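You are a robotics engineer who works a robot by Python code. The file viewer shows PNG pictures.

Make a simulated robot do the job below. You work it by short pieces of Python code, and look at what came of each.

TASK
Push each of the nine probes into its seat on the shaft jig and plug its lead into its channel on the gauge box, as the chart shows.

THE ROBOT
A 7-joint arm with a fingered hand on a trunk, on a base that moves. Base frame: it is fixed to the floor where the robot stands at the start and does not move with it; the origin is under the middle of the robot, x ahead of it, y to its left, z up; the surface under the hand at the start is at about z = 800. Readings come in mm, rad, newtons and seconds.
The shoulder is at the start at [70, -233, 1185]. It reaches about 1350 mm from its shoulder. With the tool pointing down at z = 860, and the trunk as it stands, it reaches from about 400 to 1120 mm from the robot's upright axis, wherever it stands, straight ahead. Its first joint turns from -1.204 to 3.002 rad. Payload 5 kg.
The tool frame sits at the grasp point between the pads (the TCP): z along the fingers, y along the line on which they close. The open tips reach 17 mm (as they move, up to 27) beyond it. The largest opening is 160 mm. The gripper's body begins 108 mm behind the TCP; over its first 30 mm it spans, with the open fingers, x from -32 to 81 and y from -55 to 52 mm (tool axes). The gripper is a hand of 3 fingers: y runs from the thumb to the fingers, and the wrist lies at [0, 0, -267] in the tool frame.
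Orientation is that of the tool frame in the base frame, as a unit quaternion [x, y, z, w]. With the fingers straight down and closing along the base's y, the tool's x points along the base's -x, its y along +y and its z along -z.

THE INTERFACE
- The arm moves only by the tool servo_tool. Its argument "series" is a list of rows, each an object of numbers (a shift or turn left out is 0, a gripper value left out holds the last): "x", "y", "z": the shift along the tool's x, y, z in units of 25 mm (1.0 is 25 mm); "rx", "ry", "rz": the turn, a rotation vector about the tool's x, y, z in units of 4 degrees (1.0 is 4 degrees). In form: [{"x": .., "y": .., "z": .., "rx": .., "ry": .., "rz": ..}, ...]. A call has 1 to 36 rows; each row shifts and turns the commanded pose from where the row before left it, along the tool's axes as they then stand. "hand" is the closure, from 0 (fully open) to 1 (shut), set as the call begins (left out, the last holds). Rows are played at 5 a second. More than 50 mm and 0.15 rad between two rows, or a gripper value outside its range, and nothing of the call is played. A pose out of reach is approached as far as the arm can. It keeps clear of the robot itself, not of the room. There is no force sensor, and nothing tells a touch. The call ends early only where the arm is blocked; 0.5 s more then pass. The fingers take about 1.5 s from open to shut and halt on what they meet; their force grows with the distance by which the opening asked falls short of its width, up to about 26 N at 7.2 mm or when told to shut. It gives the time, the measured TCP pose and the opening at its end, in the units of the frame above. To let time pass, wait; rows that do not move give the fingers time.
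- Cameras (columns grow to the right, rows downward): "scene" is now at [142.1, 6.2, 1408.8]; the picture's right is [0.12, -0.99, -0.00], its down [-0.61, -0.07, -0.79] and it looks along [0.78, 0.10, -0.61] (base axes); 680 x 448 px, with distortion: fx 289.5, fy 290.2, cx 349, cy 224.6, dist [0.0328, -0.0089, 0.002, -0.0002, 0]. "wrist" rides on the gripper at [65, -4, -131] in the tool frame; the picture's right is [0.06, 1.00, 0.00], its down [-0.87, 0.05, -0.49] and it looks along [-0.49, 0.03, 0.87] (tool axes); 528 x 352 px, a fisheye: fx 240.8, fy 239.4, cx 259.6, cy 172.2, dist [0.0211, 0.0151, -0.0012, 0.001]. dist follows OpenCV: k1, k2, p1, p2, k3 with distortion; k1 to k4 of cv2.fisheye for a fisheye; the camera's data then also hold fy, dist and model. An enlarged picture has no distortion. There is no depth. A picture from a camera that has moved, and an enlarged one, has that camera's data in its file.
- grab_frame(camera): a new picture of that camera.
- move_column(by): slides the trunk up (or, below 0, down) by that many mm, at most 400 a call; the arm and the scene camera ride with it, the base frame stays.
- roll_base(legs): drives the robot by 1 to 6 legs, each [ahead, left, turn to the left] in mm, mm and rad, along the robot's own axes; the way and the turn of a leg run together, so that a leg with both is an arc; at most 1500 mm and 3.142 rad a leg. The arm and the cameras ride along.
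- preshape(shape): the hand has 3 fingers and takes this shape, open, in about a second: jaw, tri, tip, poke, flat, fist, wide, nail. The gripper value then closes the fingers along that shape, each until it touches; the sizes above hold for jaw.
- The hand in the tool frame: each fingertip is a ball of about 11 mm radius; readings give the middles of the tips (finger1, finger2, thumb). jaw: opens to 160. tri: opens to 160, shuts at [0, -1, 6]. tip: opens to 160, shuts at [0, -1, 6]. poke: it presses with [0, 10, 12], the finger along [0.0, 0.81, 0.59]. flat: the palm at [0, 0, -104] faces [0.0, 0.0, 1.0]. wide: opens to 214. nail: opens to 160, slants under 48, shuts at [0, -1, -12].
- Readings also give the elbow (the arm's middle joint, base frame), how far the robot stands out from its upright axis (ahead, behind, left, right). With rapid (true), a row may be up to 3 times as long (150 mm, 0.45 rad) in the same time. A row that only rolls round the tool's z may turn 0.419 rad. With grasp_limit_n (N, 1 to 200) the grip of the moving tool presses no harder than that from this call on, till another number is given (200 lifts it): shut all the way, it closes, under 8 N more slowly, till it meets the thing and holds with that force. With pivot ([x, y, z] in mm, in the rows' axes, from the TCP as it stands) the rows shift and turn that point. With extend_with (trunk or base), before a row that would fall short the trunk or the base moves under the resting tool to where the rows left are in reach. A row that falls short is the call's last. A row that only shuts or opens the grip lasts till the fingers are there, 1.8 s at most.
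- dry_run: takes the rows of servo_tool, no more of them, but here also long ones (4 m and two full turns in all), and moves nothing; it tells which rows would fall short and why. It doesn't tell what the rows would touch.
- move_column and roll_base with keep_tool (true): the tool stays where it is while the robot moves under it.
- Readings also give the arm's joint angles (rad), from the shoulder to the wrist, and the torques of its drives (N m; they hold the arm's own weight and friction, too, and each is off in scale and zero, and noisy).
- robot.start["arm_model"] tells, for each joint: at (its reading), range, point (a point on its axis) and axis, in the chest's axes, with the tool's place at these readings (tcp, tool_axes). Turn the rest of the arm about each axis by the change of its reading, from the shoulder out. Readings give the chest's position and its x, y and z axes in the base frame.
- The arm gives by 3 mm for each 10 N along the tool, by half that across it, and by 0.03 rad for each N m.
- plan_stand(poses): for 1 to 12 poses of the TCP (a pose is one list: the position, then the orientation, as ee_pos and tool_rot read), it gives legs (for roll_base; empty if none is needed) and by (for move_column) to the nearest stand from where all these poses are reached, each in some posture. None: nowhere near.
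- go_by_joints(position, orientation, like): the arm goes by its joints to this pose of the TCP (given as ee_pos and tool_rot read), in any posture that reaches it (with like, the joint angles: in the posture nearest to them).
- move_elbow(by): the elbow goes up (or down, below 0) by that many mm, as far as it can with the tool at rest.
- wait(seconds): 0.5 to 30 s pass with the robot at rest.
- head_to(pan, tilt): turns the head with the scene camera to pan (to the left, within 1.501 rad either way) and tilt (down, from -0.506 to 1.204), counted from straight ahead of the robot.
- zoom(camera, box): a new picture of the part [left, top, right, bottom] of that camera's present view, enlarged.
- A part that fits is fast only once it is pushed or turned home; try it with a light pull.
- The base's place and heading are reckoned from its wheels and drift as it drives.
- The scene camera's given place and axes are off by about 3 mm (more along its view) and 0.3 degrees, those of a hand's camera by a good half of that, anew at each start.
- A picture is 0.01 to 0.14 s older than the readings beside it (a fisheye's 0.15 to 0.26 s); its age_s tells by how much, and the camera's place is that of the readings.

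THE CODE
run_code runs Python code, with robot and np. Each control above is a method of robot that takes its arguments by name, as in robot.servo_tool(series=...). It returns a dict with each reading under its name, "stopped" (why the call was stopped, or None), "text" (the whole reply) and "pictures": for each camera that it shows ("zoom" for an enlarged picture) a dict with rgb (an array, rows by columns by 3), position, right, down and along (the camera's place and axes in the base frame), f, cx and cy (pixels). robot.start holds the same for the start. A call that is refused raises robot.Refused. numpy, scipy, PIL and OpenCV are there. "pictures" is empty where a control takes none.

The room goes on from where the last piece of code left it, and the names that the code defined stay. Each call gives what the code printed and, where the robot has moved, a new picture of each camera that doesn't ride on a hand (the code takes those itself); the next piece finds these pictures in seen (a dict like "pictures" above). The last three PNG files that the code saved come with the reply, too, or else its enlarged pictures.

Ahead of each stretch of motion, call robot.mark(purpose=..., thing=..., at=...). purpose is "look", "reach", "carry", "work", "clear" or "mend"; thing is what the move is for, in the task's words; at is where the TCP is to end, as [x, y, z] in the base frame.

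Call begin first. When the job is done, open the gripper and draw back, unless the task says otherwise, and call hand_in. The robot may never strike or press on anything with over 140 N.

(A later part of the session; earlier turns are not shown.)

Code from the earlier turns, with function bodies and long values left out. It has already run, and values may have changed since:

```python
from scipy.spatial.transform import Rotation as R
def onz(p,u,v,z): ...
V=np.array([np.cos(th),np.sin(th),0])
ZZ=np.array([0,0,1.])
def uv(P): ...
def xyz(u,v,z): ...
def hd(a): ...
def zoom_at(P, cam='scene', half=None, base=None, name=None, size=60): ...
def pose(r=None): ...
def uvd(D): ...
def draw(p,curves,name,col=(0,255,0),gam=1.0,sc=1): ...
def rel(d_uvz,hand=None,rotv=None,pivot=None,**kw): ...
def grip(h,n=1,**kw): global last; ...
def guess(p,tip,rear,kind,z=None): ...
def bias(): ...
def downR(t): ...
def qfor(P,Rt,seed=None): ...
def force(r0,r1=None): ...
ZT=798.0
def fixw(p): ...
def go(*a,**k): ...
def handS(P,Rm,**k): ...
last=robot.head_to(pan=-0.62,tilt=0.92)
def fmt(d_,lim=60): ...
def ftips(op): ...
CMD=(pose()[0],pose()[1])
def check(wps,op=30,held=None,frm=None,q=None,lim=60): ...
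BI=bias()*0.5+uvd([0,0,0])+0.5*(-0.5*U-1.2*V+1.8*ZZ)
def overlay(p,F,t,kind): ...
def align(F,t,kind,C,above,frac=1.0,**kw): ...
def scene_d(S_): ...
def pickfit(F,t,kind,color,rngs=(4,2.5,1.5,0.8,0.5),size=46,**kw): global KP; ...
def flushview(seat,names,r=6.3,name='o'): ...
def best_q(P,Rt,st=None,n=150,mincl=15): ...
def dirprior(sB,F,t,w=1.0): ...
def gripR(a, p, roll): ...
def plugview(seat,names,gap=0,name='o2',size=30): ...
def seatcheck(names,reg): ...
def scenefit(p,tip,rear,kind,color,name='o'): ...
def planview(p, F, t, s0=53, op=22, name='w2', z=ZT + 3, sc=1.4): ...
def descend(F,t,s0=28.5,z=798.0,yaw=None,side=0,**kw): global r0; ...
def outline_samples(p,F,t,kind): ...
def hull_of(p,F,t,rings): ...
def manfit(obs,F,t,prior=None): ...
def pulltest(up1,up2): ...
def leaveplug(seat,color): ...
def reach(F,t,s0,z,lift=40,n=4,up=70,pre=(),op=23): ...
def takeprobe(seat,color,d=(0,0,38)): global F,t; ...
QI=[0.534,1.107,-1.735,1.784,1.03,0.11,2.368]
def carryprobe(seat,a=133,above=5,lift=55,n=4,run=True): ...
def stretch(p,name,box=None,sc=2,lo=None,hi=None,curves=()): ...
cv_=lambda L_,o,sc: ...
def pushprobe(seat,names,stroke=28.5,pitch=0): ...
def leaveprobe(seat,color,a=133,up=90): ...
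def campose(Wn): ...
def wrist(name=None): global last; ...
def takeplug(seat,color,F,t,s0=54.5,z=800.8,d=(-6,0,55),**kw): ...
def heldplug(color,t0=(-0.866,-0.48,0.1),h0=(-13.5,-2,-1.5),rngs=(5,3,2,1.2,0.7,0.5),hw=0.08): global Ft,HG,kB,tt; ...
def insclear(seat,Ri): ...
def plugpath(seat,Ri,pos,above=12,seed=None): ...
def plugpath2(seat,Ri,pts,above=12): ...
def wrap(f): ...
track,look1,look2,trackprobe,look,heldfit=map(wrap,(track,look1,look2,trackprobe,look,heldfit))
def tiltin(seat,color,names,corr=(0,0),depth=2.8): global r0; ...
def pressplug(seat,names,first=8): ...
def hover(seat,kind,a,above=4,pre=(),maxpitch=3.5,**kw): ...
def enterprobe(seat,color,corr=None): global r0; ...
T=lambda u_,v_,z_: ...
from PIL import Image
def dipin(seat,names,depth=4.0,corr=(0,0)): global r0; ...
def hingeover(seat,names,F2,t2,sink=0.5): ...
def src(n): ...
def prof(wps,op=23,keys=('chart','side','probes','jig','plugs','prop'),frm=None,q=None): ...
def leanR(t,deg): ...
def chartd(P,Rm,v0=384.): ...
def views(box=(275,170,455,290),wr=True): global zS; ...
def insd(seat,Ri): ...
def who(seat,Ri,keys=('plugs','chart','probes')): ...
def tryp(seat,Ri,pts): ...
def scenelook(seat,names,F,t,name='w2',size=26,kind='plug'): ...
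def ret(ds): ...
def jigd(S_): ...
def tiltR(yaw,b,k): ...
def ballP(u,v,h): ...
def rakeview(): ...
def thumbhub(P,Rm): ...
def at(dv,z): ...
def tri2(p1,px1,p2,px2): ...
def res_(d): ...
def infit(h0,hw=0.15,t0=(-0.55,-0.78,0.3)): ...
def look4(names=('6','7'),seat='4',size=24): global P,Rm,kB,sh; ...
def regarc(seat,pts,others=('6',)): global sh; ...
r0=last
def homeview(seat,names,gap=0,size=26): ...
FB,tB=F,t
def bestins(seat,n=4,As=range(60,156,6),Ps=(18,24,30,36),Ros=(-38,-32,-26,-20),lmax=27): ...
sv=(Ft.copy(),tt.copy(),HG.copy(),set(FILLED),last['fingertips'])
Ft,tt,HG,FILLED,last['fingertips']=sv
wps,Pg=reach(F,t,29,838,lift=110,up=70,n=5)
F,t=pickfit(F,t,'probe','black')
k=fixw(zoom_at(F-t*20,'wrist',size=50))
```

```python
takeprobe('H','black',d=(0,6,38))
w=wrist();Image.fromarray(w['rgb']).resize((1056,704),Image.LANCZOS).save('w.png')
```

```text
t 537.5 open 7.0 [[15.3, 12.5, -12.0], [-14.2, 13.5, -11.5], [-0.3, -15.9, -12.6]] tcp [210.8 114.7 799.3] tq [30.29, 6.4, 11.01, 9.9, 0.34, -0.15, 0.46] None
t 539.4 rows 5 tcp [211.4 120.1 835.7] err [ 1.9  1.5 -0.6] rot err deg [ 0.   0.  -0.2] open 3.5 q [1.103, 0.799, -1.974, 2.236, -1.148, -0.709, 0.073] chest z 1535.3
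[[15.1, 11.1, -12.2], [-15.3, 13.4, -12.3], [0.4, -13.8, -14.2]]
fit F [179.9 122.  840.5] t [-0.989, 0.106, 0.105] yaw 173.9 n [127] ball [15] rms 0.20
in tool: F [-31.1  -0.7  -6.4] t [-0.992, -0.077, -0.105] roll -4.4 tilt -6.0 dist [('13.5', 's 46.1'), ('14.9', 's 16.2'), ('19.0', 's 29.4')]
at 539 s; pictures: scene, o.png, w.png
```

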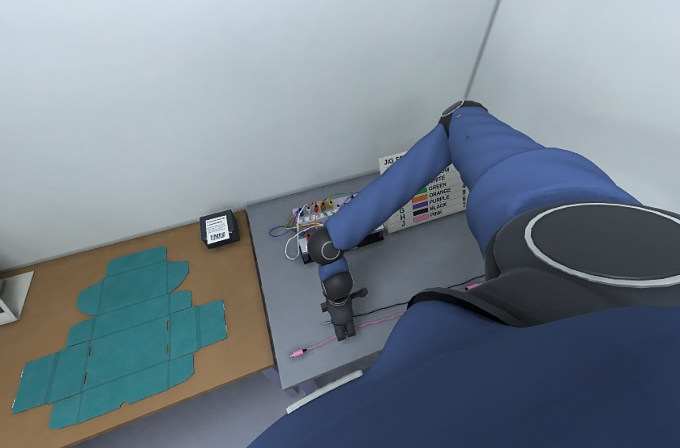

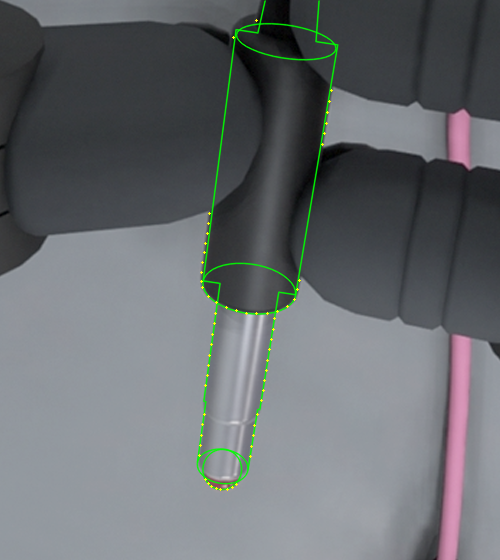

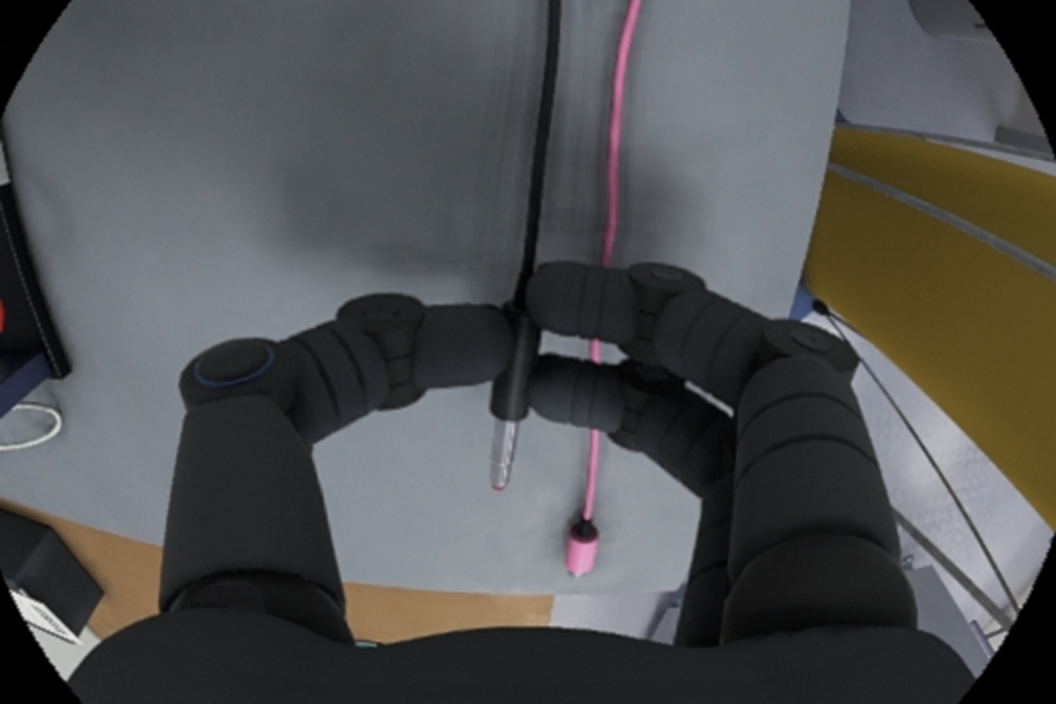

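```python
wps=carryprobe('H',a=133,lift=60,run=False)
wps=[(w[0]-V*d,w[1]) for w,d in zip(wps,[0,10,15]+[0]*5)]
check(wps,op=4,lim=70,held=(Ft,tt))
for w_ in wps: print(uv(w_[0]),uvd(w_[1][:,2]*100),uvd(w_[1][:,0]*100))
go(wps,dry=True,wmax=0.148);
```

```text
rows 31 hand {'table': 42, 'jig': 44, 'chart': 34, 'probes': 18} arm {'table': 80, 'side': 69} joint margin 0.23 q end [0.53, 1.19, -1.84, 1.6, 1.23, 0.28, 2.72] elbow [ 779.   72. 1326.]
rows 31 hand {'table': 42, 'jig': 3, 'chart': 34, 'probes': 18} arm {'table': 80, 'side': 68} joint margin 0.23 q end [0.54, 1.19, -1.86, 1.6, 1.24, 0.28, 2.72] elbow [ 779.   74. 1326.]
[259.8 191.1 920.2] [-38.9 -12.4 -91.3] [ 33.  -94.4  -1.2]
[310.1 253.6 974. ] [-71.   13.6 -69. ] [-52.8 -75.2  39.5]
[360.4 321.  997.9] [-77.   52.9 -35.6] [-52.1 -20.1  82.9]
[410.7 408.5 991.7] [-68.1  73.    6.1] [-1.5 -9.7 99.5]
[405.3 414.4 944.7] [-68.1  73.    6.1] [-1.5 -9.7 99.5]
dry 29 every row is in reach
fingertips at the last pose, as now bent (base frame): [[943.0, 39.0, 960.0], [948.0, 38.0, 930.0], [924.0, 53.0, 943.0]]
at 539 s; pictures: scene
```

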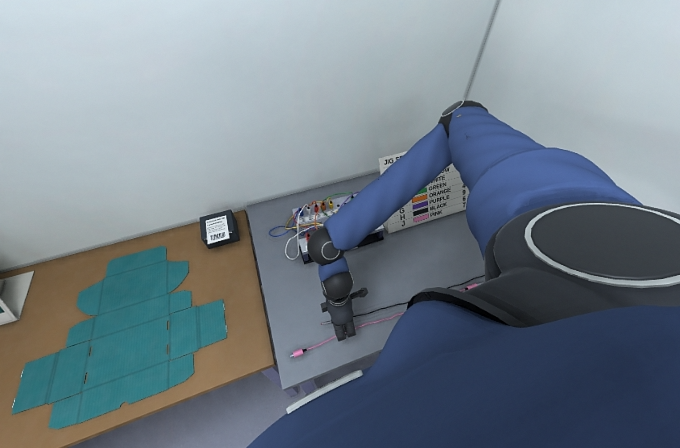

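```python
go(wps,hold=2,wmax=0.148);print(uv(last['elbow']))
F,t,C=look('H','probe','black')
w=views(box=(275,170,485,310))
```

```text
t 545.7 rows 31 tcp [406.3 416.  945.8] err [1.  1.6 1.1] rot err deg [ 0.  -0.2  0.1] open 1.7 q [0.555, 1.208, -1.857, 1.621, 1.227, 0.278, 2.704] chest z 1531.8
[ 777.3   68.6 1329.2]
  reg ['H', 'J'] shift [0.8 1.5 0.5] max res 0.7
  reg ['J', '6', '7'] shift [-0.  -0.6  0.7] max res 0.5
fit F [413.1 413.5 916.4] t [0.036, -0.019, -0.999] yaw -27.6 n [118, 24] ball [15, 0] rms 0.15
in tool: F [-28.9  -0.5  -8.1] t [-0.993, -0.066, -0.102] roll -3.8 tilt -5.8 dist [('12.2', 's 44.1'), ('13.6', 's 14.3'), ('16.8', 's 26.9')]
tip-hole [3.6 2.3 7.3] lean [ 2.  -1.1]
at 546 s; pictures: scene, o.png, z.png, w.png
```

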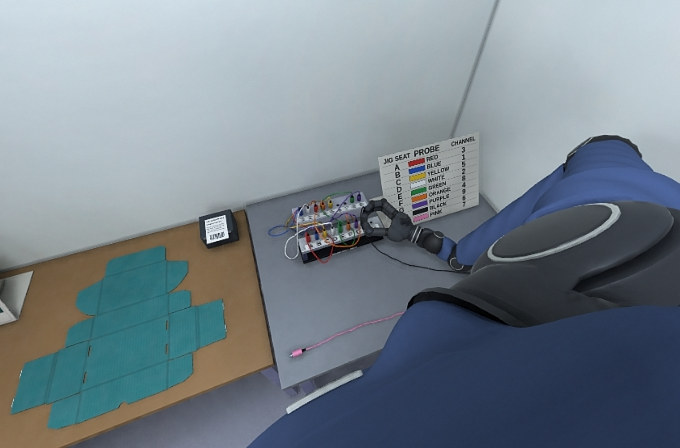

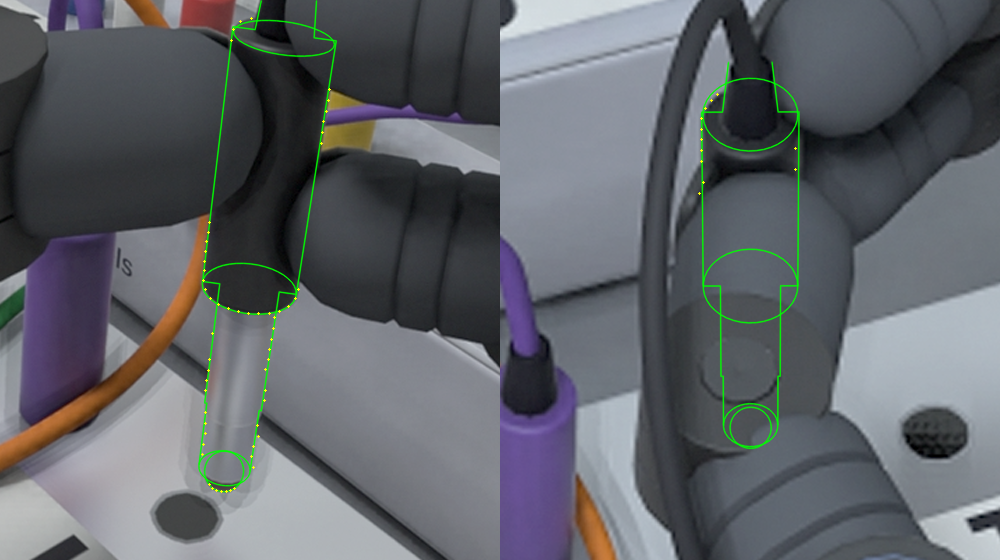

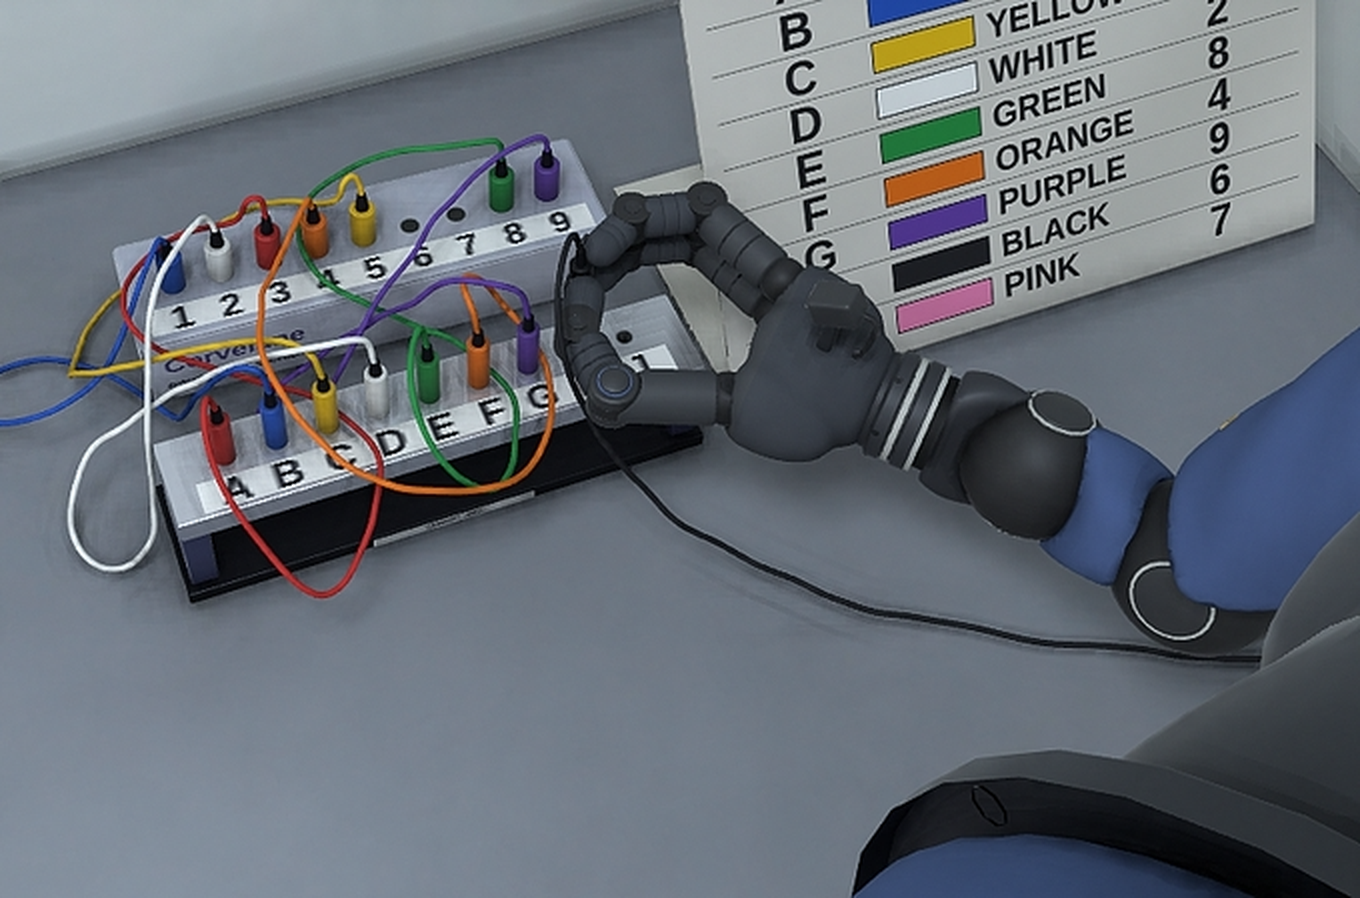

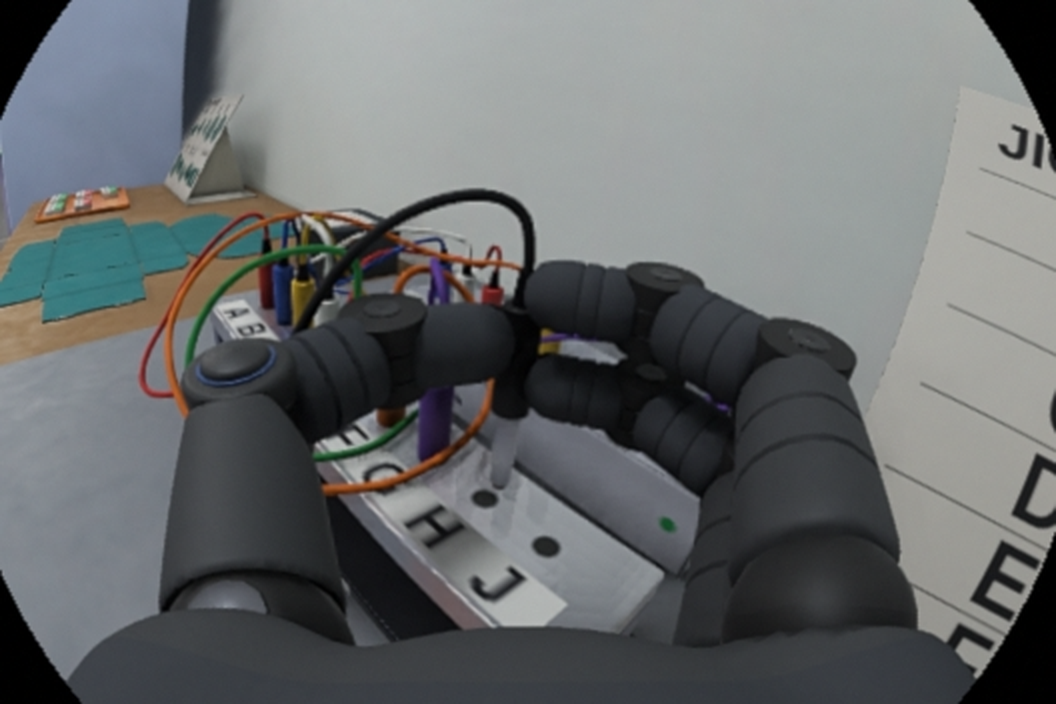

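```python
align(F,t,'probe',C,3.0,frac=0.2,hold=2,vmax=8)
F,t,C=look('H','probe','black')
P,Rm=pose();print('home',fmt(scene_d(handS(P-ZZ*37,Rm,ft=last['fingertips'])),40))
```

```text
shift [-3.6 -2.3 -4.3] turn 0.5
t 546.8 rows 5 tcp [403.2 414.1 940.4] err [ 1.1  2.3 -0.1] rot err deg [ 0.  -0.1  0.1] open 1.7 q [0.513, 1.194, -1.812, 1.609, 1.225, 0.288, 2.704] chest z 1535.7
  reg ['H', 'J'] shift [1.  0.4 0.2] max res 0.3
  reg ['J', '6', '7'] shift [-0.1 -0.6  0.6] max res 0.7
fit F [409.4 411.5 910.1] t [0.023, -0.018, -1.0] yaw -38.4 n [120, 26] ball [12, 0] rms 0.12
in tool: F [-29.2  -0.5  -7.7] t [-0.993, -0.069, -0.098] roll -4.0 tilt -5.6 dist [('12.3', 's 44.4'), ('13.7', 's 14.6'), ('17.1', 's 27.2')]
tip-hole [-0.6  0.4  0.9] lean [ 1.3 -1.1]
home {'table': 36, 'jig': 1, 'chart': 20, 'probes': 9}
at 547 s; pictures: scene, o.png
```

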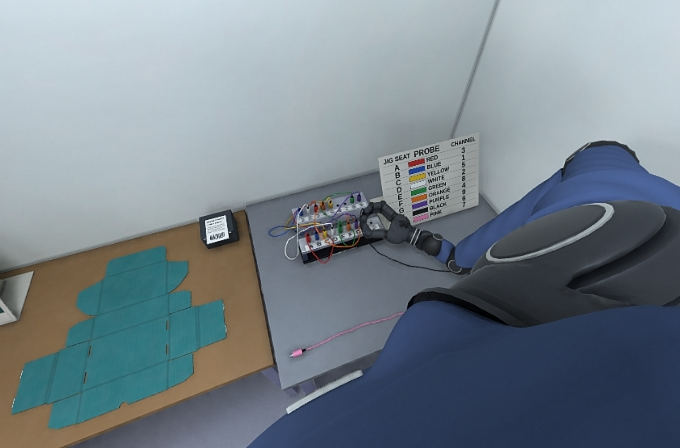

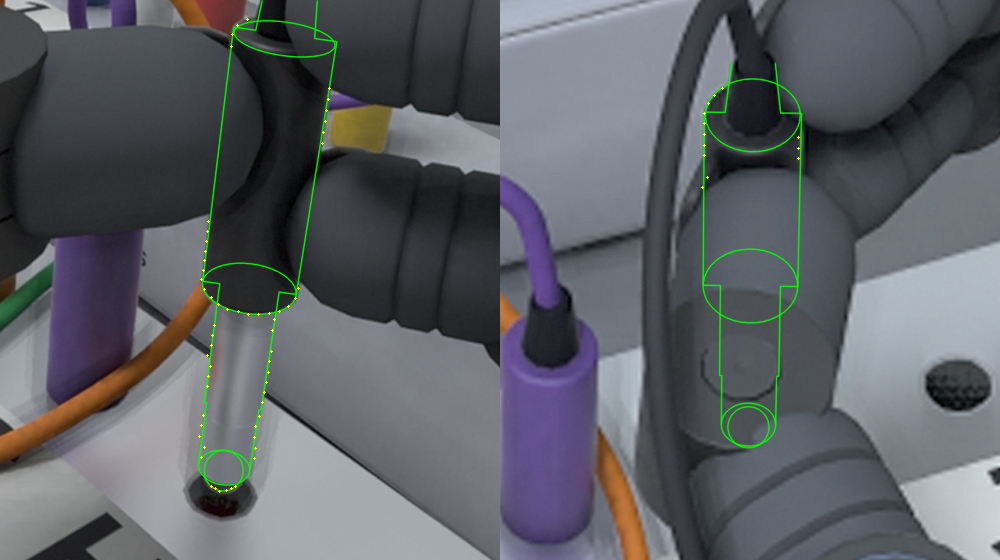

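```python
ok=enterprobe('H','black',corr=(0.3,-0.2));print(ok)
if ok: pushprobe('H',['J'],stroke=29,pitch=2.5)
else: trackprobe('H',['J'])
```

```text
t 547.9 rows 4 tcp [405.2 413.1 931.7] err [ 2.9  1.5 -0.9] rot err deg [ 0.1 -0.   0.1] open 1.6 q [0.503, 1.182, -1.806, 1.587, 1.232, 0.293, 2.712] chest z 1535.7
[-0.7  0.2  0.1]
True
pitch 1.4 {'jig': 6, 'chart': 24, 'probes': 10}
t 549.4 rows 6 tcp [405.  413.3 908.2] err [2.6 1.6 4.6] rot err deg [ 0.6 -0.4 -0.1] open 1.4 q [0.438, 1.166, -1.724, 1.557, 1.182, 0.302, 2.705] chest z 1531.9
[ 1.  -4.  15.4]
t 550.3 rows 4 tcp [406.2 413.4 905.5] err [3.8 1.8 5.7] rot err deg [ 0.2 -0.5 -0.2] open 1.6 q [0.435, 1.164, -1.724, 1.553, 1.18, 0.3, 2.702] chest z 1531.9
[ 1.1 -1.7 18. ]
  reg ['J'] shift [0.4 0.6 0.4] max res 0.0
at 550 s; pictures: scene, o.png
```

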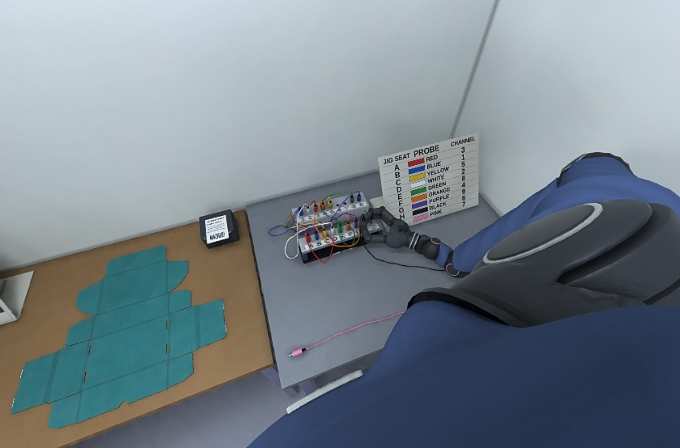

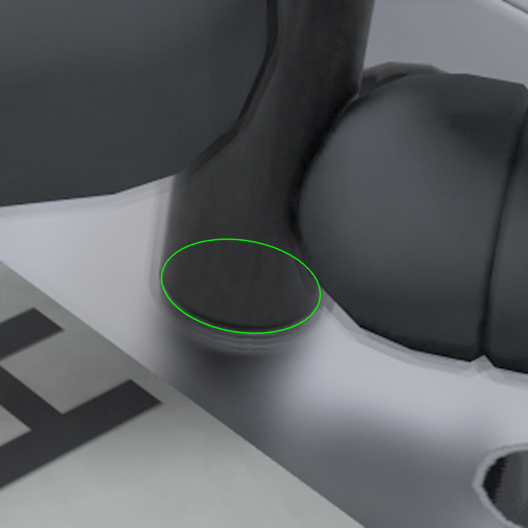

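```python
rel([0,0,-3],vmax=3,hold=1);print(force(r0))
pulltest(8.5,4);flushview('H',['J'])
```

```text
t 551.2 rows 4 tcp [406.1 413.5 905.2] err [3.7 1.8 8.4] rot err deg [ 0.2 -0.5 -0.2] open 1.6 q [0.435, 1.162, -1.723, 1.552, 1.18, 0.3, 2.702] chest z 1533.4
[ 2.3 -2.5 24.1]
unloaded [ 3.1 -1.6  0.9] [406.4 413.3 905.6]
pull [ 2.3 -1.2 -2.4] [406.5 412.9 905.9]
  reg ['J'] shift [ 0.6 -0.3 -0.7] max res 0.0
at 553 s; pictures: scene, o.png
```

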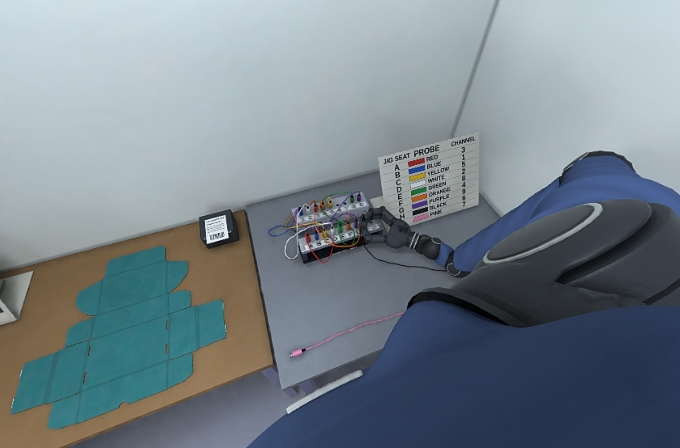

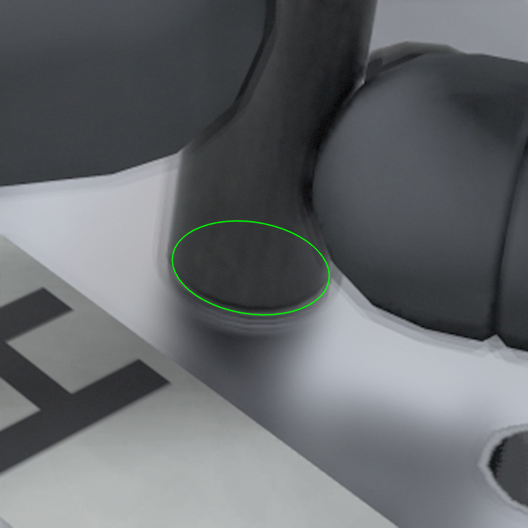

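```python
FILLED.add('H');P0,R0=CMD
F=xyz(708,76,804.3);t=hd(0)
pre=[(P0-hd(133)*8+ZZ*7,R0),(P0-hd(125)*38+ZZ*22,R0),(P0-hd(118)*70+ZZ*85,R0)]
wps,Pg=reach(F,t,29,900,lift=50,up=25,pre=pre)
wps=wps[:-2]+wps[-1:]
prof(wps,op=22)
go(wps,dry=True,wmax=0.148);
Pq=Pg.copy();Pq[2]=799;print(best_q(Pq,downR(t)))
```

```text
rows 18 hand {'table': 60, 'box': 81, 'jig': 16, 'chart': 25, 'probes': 7} arm {'table': 60, 'side': 51} joint margin 0.27 q end [0.26, 1.81, -1.39, 2.17, -0.46, -0.31, 2.03] elbow [ 858.  -45. 1631.]
[409. 403. 915.] {'chart': 25, 'probes': 6, 'jig': 15} arm {'table': 60} [ 782.   54. 1309.] [ 0.4  1.2 -1.7  1.6  1.2  0.3  2.7]
[424. 379. 938.] {'chart': 51, 'probes': 31, 'jig': 39} arm {'table': 83} [ 799.   43. 1334.] [ 0.4  1.2 -1.7  1.6  1.2  0.3  2.7]
[432. 359. 972.] {'probes': 58, 'jig': 73} arm {} [ 816.   32. 1367.] [ 0.4  1.3 -1.8  1.8  1.2  0.3  2.6]
[445. 339. 995.] {} arm {'side': 83} [ 834.   18. 1414.] [ 0.4  1.4 -1.8  1.9  1.1  0.3  2.6]
[ 465.  317. 1003.] {} arm {'side': 67} [ 850.   -2. 1466.] [ 0.5  1.5 -1.8  1.9  1.   0.3  2.5]
[ 485.  294. 1009.] {} arm {'side': 56} [ 861.  -25. 1520.] [ 0.5  1.6 -1.8  2.   0.8  0.2  2.5]
[ 504.  272. 1012.] {} arm {'side': 51} [ 866.  -47. 1564.] [ 0.5  1.7 -1.8  2.1  0.7  0.2  2.4]
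[ 524.  250. 1011.] {} arm {'side': 51} [ 867.  -65. 1602.] [ 0.5  1.8 -1.7  2.1  0.6  0.2  2.4]
[ 543.  229. 1010.] {} arm {'side': 53} [ 864.  -79. 1633.] [ 0.5  1.8 -1.7  2.2  0.4  0.1  2.3]
[ 562.  207. 1006.] {} arm {'side': 57} [ 860.  -89. 1659.] [ 0.4  1.9 -1.6  2.2  0.3  0.1  2.3]
[581. 186. 997.] {} arm {'side': 61} [ 857.  -92. 1675.] [ 0.4  1.9 -1.6  2.2  0.1  0.   2.2]
[600. 165. 988.] {} arm {'side': 64} [ 854.  -91. 1687.] [ 0.4  1.9 -1.6  2.2  0.  -0.   2.2]
[618. 144. 976.] {} arm {'side': 66} [ 852.  -86. 1690.] [ 0.4  1.9 -1.5  2.2 -0.1 -0.1  2.1]
[638. 123. 954.] {} arm {'side': 65} [ 853.  -74. 1679.] [ 0.3  1.9 -1.5  2.2 -0.2 -0.1  2.1]
[656. 102. 930.] {} arm {'side': 62} [ 855.  -62. 1661.] [ 0.3  1.9 -1.4  2.2 -0.3 -0.2  2.1]
[673.  83. 908.] {} arm {'side': 60} [ 857.  -50. 1639.] [ 0.3  1.8 -1.4  2.2 -0.4 -0.3  2. ]
[679.  76. 900.] {} arm {'side': 59} [ 858.  -46. 1630.] [ 0.3  1.8 -1.4  2.2 -0.5 -0.3  2. ]
dry 16 every row is in reach
fingertips at the last pose, as now bent (base frame): [[668.0, -258.0, 910.0], [674.0, -287.0, 909.0], [646.0, -277.0, 911.0]]
(np.float64(0.5037869365738099), array([ 0.9,  1.6, -2.1,  2. , -0.4, -0.4,  2. ]), {'table': np.float64(217.71193962110124), 'wall': np.float64(600.8031007942127), 'side': np.float64(52.30082946850757), 'box': np.float64(466.34583212636664), 'jig': np.float64(355.88749743068206), 'chart': np.float64(351.44705136282505), 'black': np.float64(830.8158570551417), 'probes': np.float64(398.02821437633685), 'plugs': np.float64(496.1091086471308), 'prop': np.float64(348.4884218105272)})
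at 553 s; pictures: scene
```

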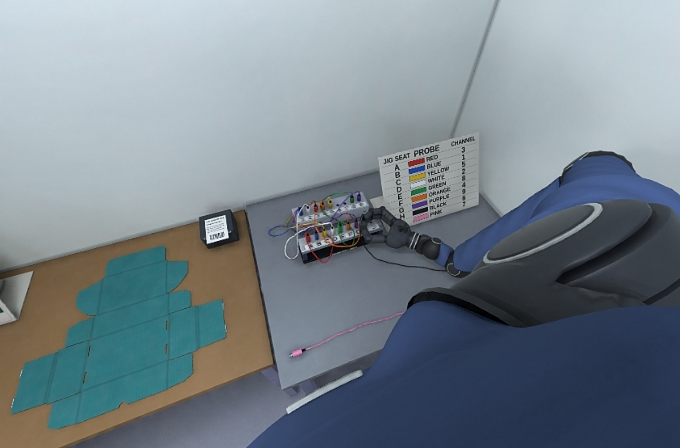

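```python
robot.mark(purpose='clear',thing='black probe',at=[float(x) for x in pre[-1][0]])
grip(0.86,grasp_limit_n=24)
go(wps[:3],ease=False,show=False,vmax=30)
robot.mark(purpose='reach',thing='pink probe',at=[float(x) for x in (Pg[0],Pg[1],799)])
go(wps[3:],hold=1,wmax=0.148);print(uv(last['elbow']),last['fingertips'])
w=views()
k=fixw(zoom_at(F-t*10,'wrist',base=w,size=70));draw(k,overlay(k,F,t,'probe'),'w2',gam=0.7,sc=1.5)
```

```text
t 554.5 open 21.3 [[15.1, 21.9, -11.7], [-15.3, 22.2, -11.4], [0.4, -24.2, -13.1]] tcp [404.3 413.8 907.1] tq [16.17, 31.67, 9.77, 6.0, 3.23, 0.72, 0.46] None
t 559.0 rows 15 tcp [680.9  77.5 897.2] err [ 1.9  1.5 -2.8] rot err deg [ 0.3 -0.4 -0.1] open 21.4 q [0.223, 1.82, -1.36, 2.18, -0.443, -0.314, 2.037] chest z 1532.5
[ 854.   -45.3 1633.4] [[15.1, 21.9, -11.7], [-15.3, 22.2, -11.4], [0.4, -24.2, -13.1]]
at 559 s; pictures: scene, z.png, w.png, w2.png
```

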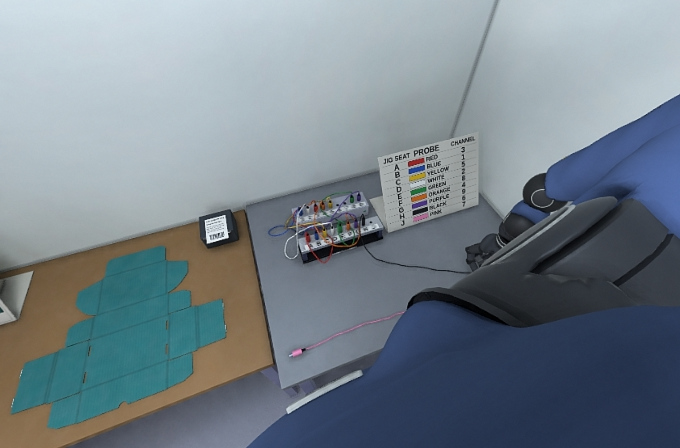

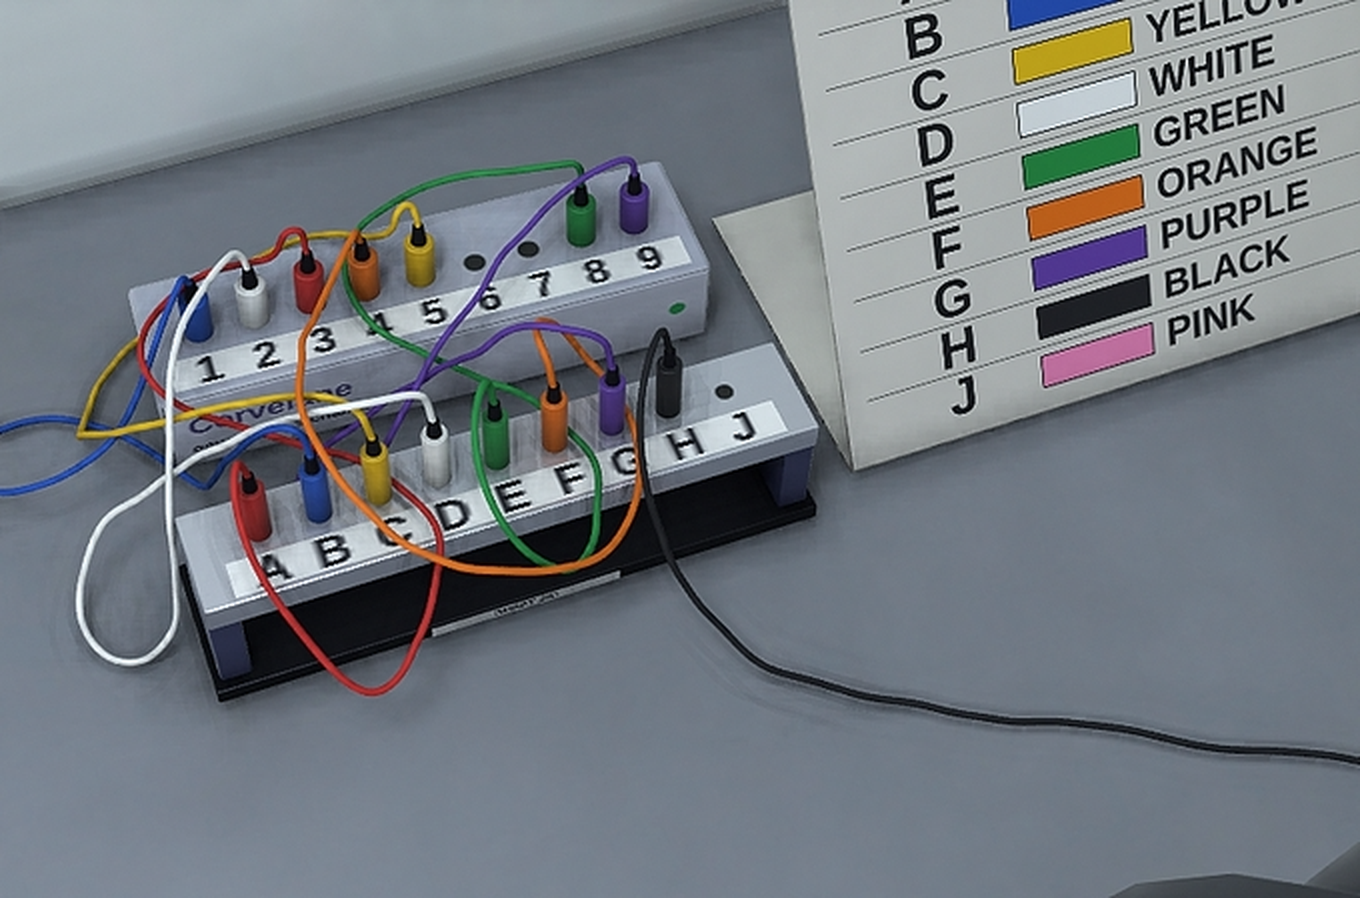

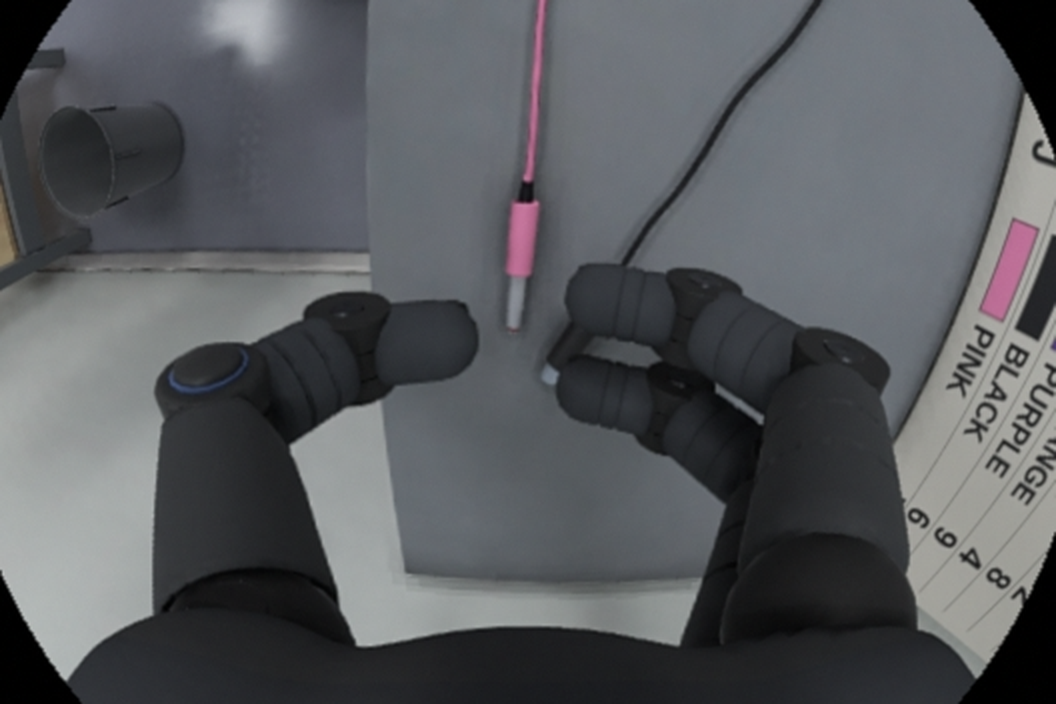

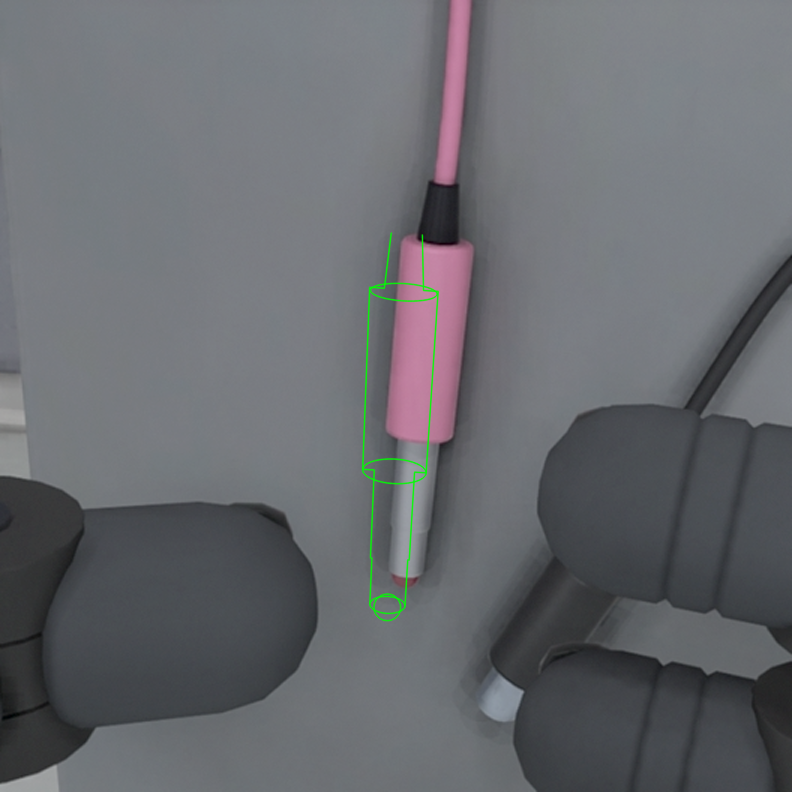

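```python
FK,tK=guess(k,(492/1.5,715/1.5),(625/1.5,505/1.5),'plug');print('black plug',uv(FK),uvd(tK*100))
for px in [(690,415),(740,320),(790,262)]: print('black lead',uv(onz(k,px[0]/1.5,px[1]/1.5,ZT+2)))
F,t=guess(k,(404/1.5,586/1.5),(444/1.5,183/1.5),'probe')
F,t=pickfit(F,t,'probe','pink')
Pg=F-t*29-bias()*np.array([1,1,0]);Pg[2]=836
go([(Pg,downR(t))],vmax=25,hold=1)
F,t=pickfit(F,t,'probe','pink')
```

```text
black plug [749.7 106.4 806. ] [ 91.9 -39.3   0. ]
black lead [694.7 133.9 800. ]
black lead [675.3 140.2 800. ]
black lead [664.  147.5 800. ]
fit F [699.8  80.4 804.3] t [1.0, -0.031, 0.0] yaw -1.7 n [206] ball [21] rms 0.19
t 560.1 rows 5 tcp [672.8  79.8 833.5] err [ 2.3  0.9 -2.5] rot err deg [0.3 0.  0.3] open 21.4 q [0.204, 1.702, -1.372, 2.089, -0.422, -0.351, 2.04] chest z 1532.6
fit F [699.6  79.9 804.3] t [1.0, -0.03, -0.0] yaw -1.7 n [216] ball [17] rms 0.15
at 560 s; pictures: scene, o.png
```

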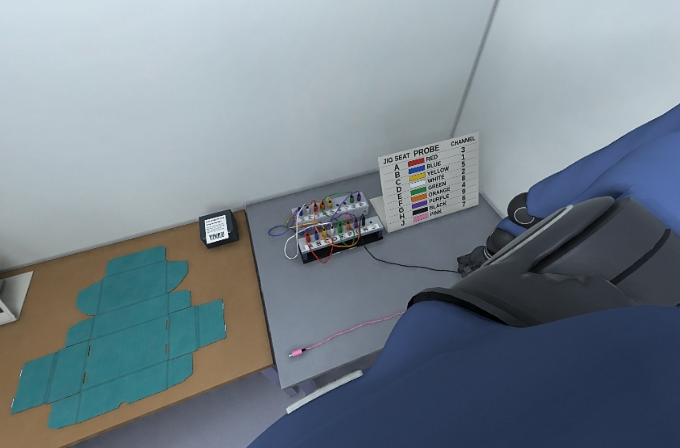

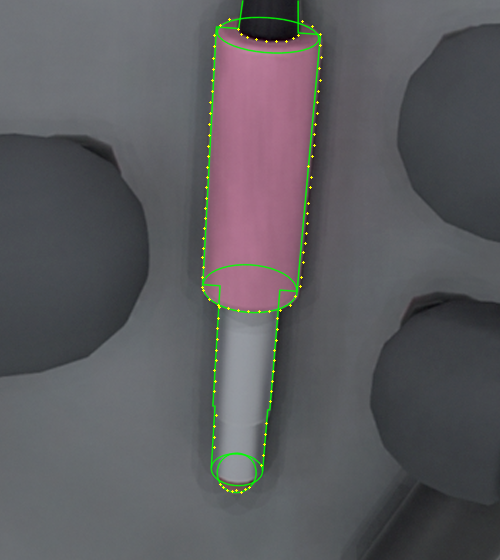

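```python
descend(F,t,s0=29,z=800.6)
f=force(r0)
if f[2]<1.5: rel([0,0,-1.2],vmax=3,hold=0);print(force(r0))
takeprobe('J','pink',d=(-6,4,38))
```

```text
t 561.6 rows 6 tcp [670.1  82.8 799.3] err [ 0.7  3.2 -0.3] rot err deg [0.3 0.  0.4] open 22.0 q [0.192, 1.641, -1.377, 2.03, -0.407, -0.36, 2.023] chest z 1532.6
force [-0.1 -0.5  5.7] off [-0.5  2.  -5. ]
t 562.9 open 6.7 [[15.6, 11.9, -12.4], [-15.2, 13.5, -12.1], [0.3, -16.1, -13.6]] tcp [670.2  83.1 798.9] tq [5.2, 38.34, 6.42, 5.36, 0.02, 0.06, 0.4] None
t 565.1 rows 5 tcp [664.   85.5 835.5] err [ 0.6  1.9 -2.1] rot err deg [ 0.3 -0.3 -0.2] open 3.1 q [0.202, 1.696, -1.354, 2.096, -0.443, -0.36, 2.061] chest z 1532.5
[[15.3, 10.3, -11.8], [-15.4, 11.3, -12.7], [0.2, -14.3, -13.5]]
fit F [695.3  83.1 842.1] t [0.989, -0.108, 0.1] yaw -6.3 n [137] ball [16] rms 0.24
in tool: F [-31.3  -1.4  -8. ] t [-0.991, -0.077, -0.106] roll -4.4 tilt -6.1 dist [('11.9', 's 46.7'), ('13.1', 's 16.2'), ('17.6', 's 29.6')]
at 565 s; pictures: scene, o.png
```

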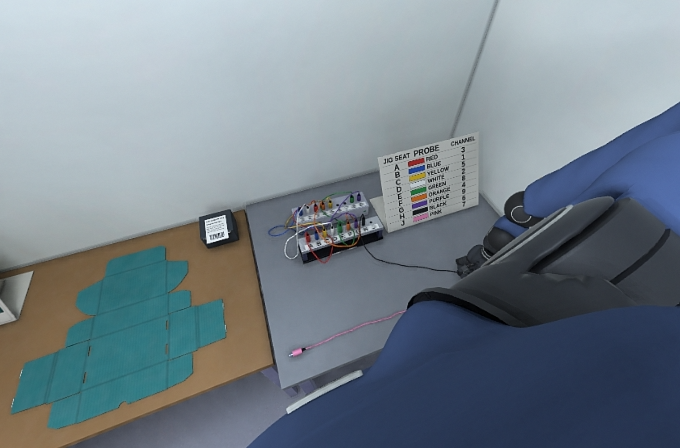

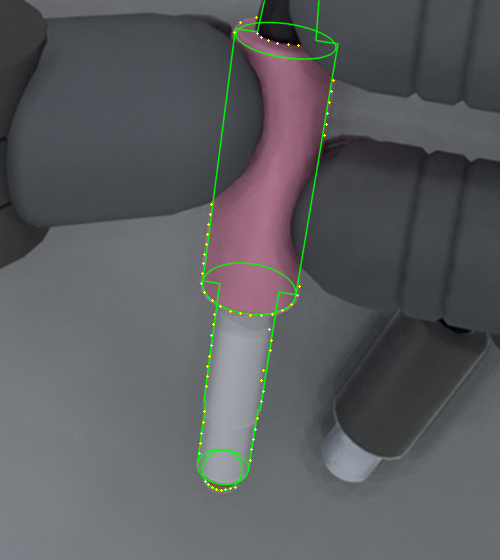

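```python
for a in (112,116,120,124,128,133):
    hv=hover('J','probe',a,above=5);P1,Ri=hv[-1]
    R1=R.from_rotvec(np.cross(ZZ,hd(a))*np.radians(2.5)).as_matrix()@Ri
    print(a,'hover',fmt(scene_d(handS(P1+BI,Ri,ft=last['fingertips'])),40),'home',fmt(scene_d(handS(P1+BI-ZZ*40,R1,ft=last['fingertips'])),40),'open',fmt(scene_d(handS(P1+BI-ZZ*39,R1,ft=ftips(20))),40),qfor(P1,Ri,QI)[0].round(2))
```

```text
112 hover {'probes': 13} home {'jig': 6, 'chart': 25, 'probes': 2} open {'jig': 8, 'chart': 20, 'probes': -1} [ 0.3  1.2 -1.7  1.7  1.4 -0.   2.5]
116 hover {'chart': 39, 'probes': 14} home {'jig': 6, 'chart': 22, 'probes': 4} open {'jig': 8, 'chart': 18, 'probes': 1} [ 0.4  1.2 -1.7  1.7  1.3  0.   2.6]
120 hover {'chart': 36, 'probes': 15} home {'jig': 6, 'chart': 18, 'probes': 5} open {'jig': 8, 'chart': 14, 'probes': 2} [ 0.4  1.2 -1.7  1.7  1.3  0.1  2.6]
124 hover {'chart': 33, 'probes': 16} home {'jig': 6, 'chart': 15, 'probes': 7} open {'jig': 8, 'chart': 12, 'probes': 4} [ 0.4  1.2 -1.7  1.6  1.3  0.2  2.7]
128 hover {'chart': 29, 'probes': 18} home {'jig': 6, 'chart': 11, 'probes': 8} open {'jig': 8, 'chart': 8, 'probes': 5} [ 0.4  1.2 -1.7  1.6  1.2  0.2  2.7]
133 hover {'chart': 25, 'probes': 19} home {'jig': 6, 'chart': 6, 'probes': 10} open {'jig': 8, 'chart': 4, 'probes': 7} [ 0.4  1.2 -1.7  1.6  1.2  0.3  2.8]
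at 565 s; pictures: none, as the robot has not moved
```

```python
wps=carryprobe('J',a=125,lift=60,run=False)
for w_ in wps: print(uv(w_[0]),uvd(w_[1][:,2]*100),uvd(w_[1][:,0]*100))
txt=go(wps,dry=True,wmax=0.148);
```

```text
rows 16 hand {'table': 48, 'jig': 45, 'chart': 31, 'probes': 15} arm {'table': 81, 'side': 55} joint margin 0.25 q end [0.31, 1.21, -1.58, 1.64, 1.21, 0.21, 2.66] elbow [ 794.   33. 1314.]
[607.6 165.2 921.2] [-27.4  28.3 -91.9] [-89.8  26.6  35. ]
[551.8 246.8 974.8] [-46.3  56.  -68.7] [-65.4  30.7  69.1]
[496.  328.4 998.4] [-55.8  75.6 -34.1] [-34.2  16.4  92.5]
[440.2 410.  992. ] [-57.2  81.8   6.1] [-2.8 -9.4 99.5]
[435.6 416.5 945. ] [-57.2  81.8   6.1] [-2.8 -9.4 99.5]
dry 15 every row is in reach
fingertips at the last pose, as now bent (base frame): [[948.0, 11.0, 960.0], [952.0, 9.0, 930.0], [931.0, 26.0, 943.0]]
at 565 s; pictures: scene
```

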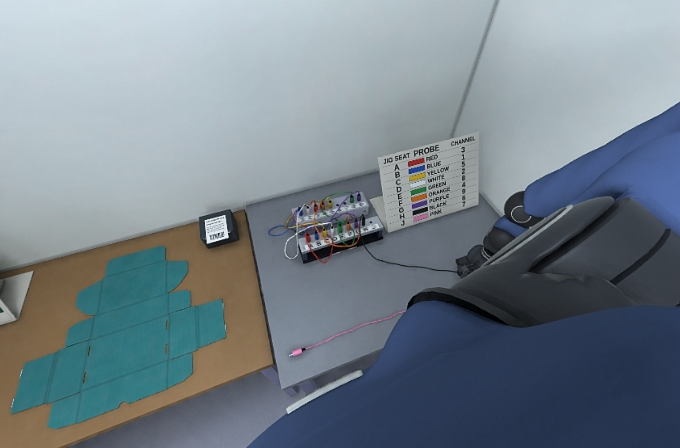

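```python
go(wps,hold=2,wmax=0.148);print(uv(last['elbow']))
F,t,C=look('J','probe','pink')
w=views(box=(275,170,485,310))
```

```text
t 568.7 rows 17 tcp [435.7 418.2 944.9] err [ 0.1  1.7 -0.1] rot err deg [ 0.2 -0.3  0.2] open 3.1 q [0.33, 1.215, -1.595, 1.646, 1.215, 0.213, 2.653] chest z 1535.2
[ 793.3   31.2 1316.8]
  reg ['J'] shift [ 1.1  0.6 -0. ] max res 0.1
  reg ['6', '7'] shift [0.1 0.  0.2] max res 0.2
fit F [441.7 413.6 913.1] t [0.035, -0.025, -0.999] yaw -36.2 n [131, 39] ball [15, 0] rms 0.18
in tool: F [-30.4  -1.3  -8.8] t [-0.992, -0.067, -0.107] roll -3.8 tilt -6.2 dist [('11.6', 's 45.8'), ('12.8', 's 15.3'), ('17.0', 's 29.0')]
tip-hole [1.9 2.5 4. ] lean [ 2.  -1.5]
at 569 s; pictures: scene, o.png, z.png, w.png
```

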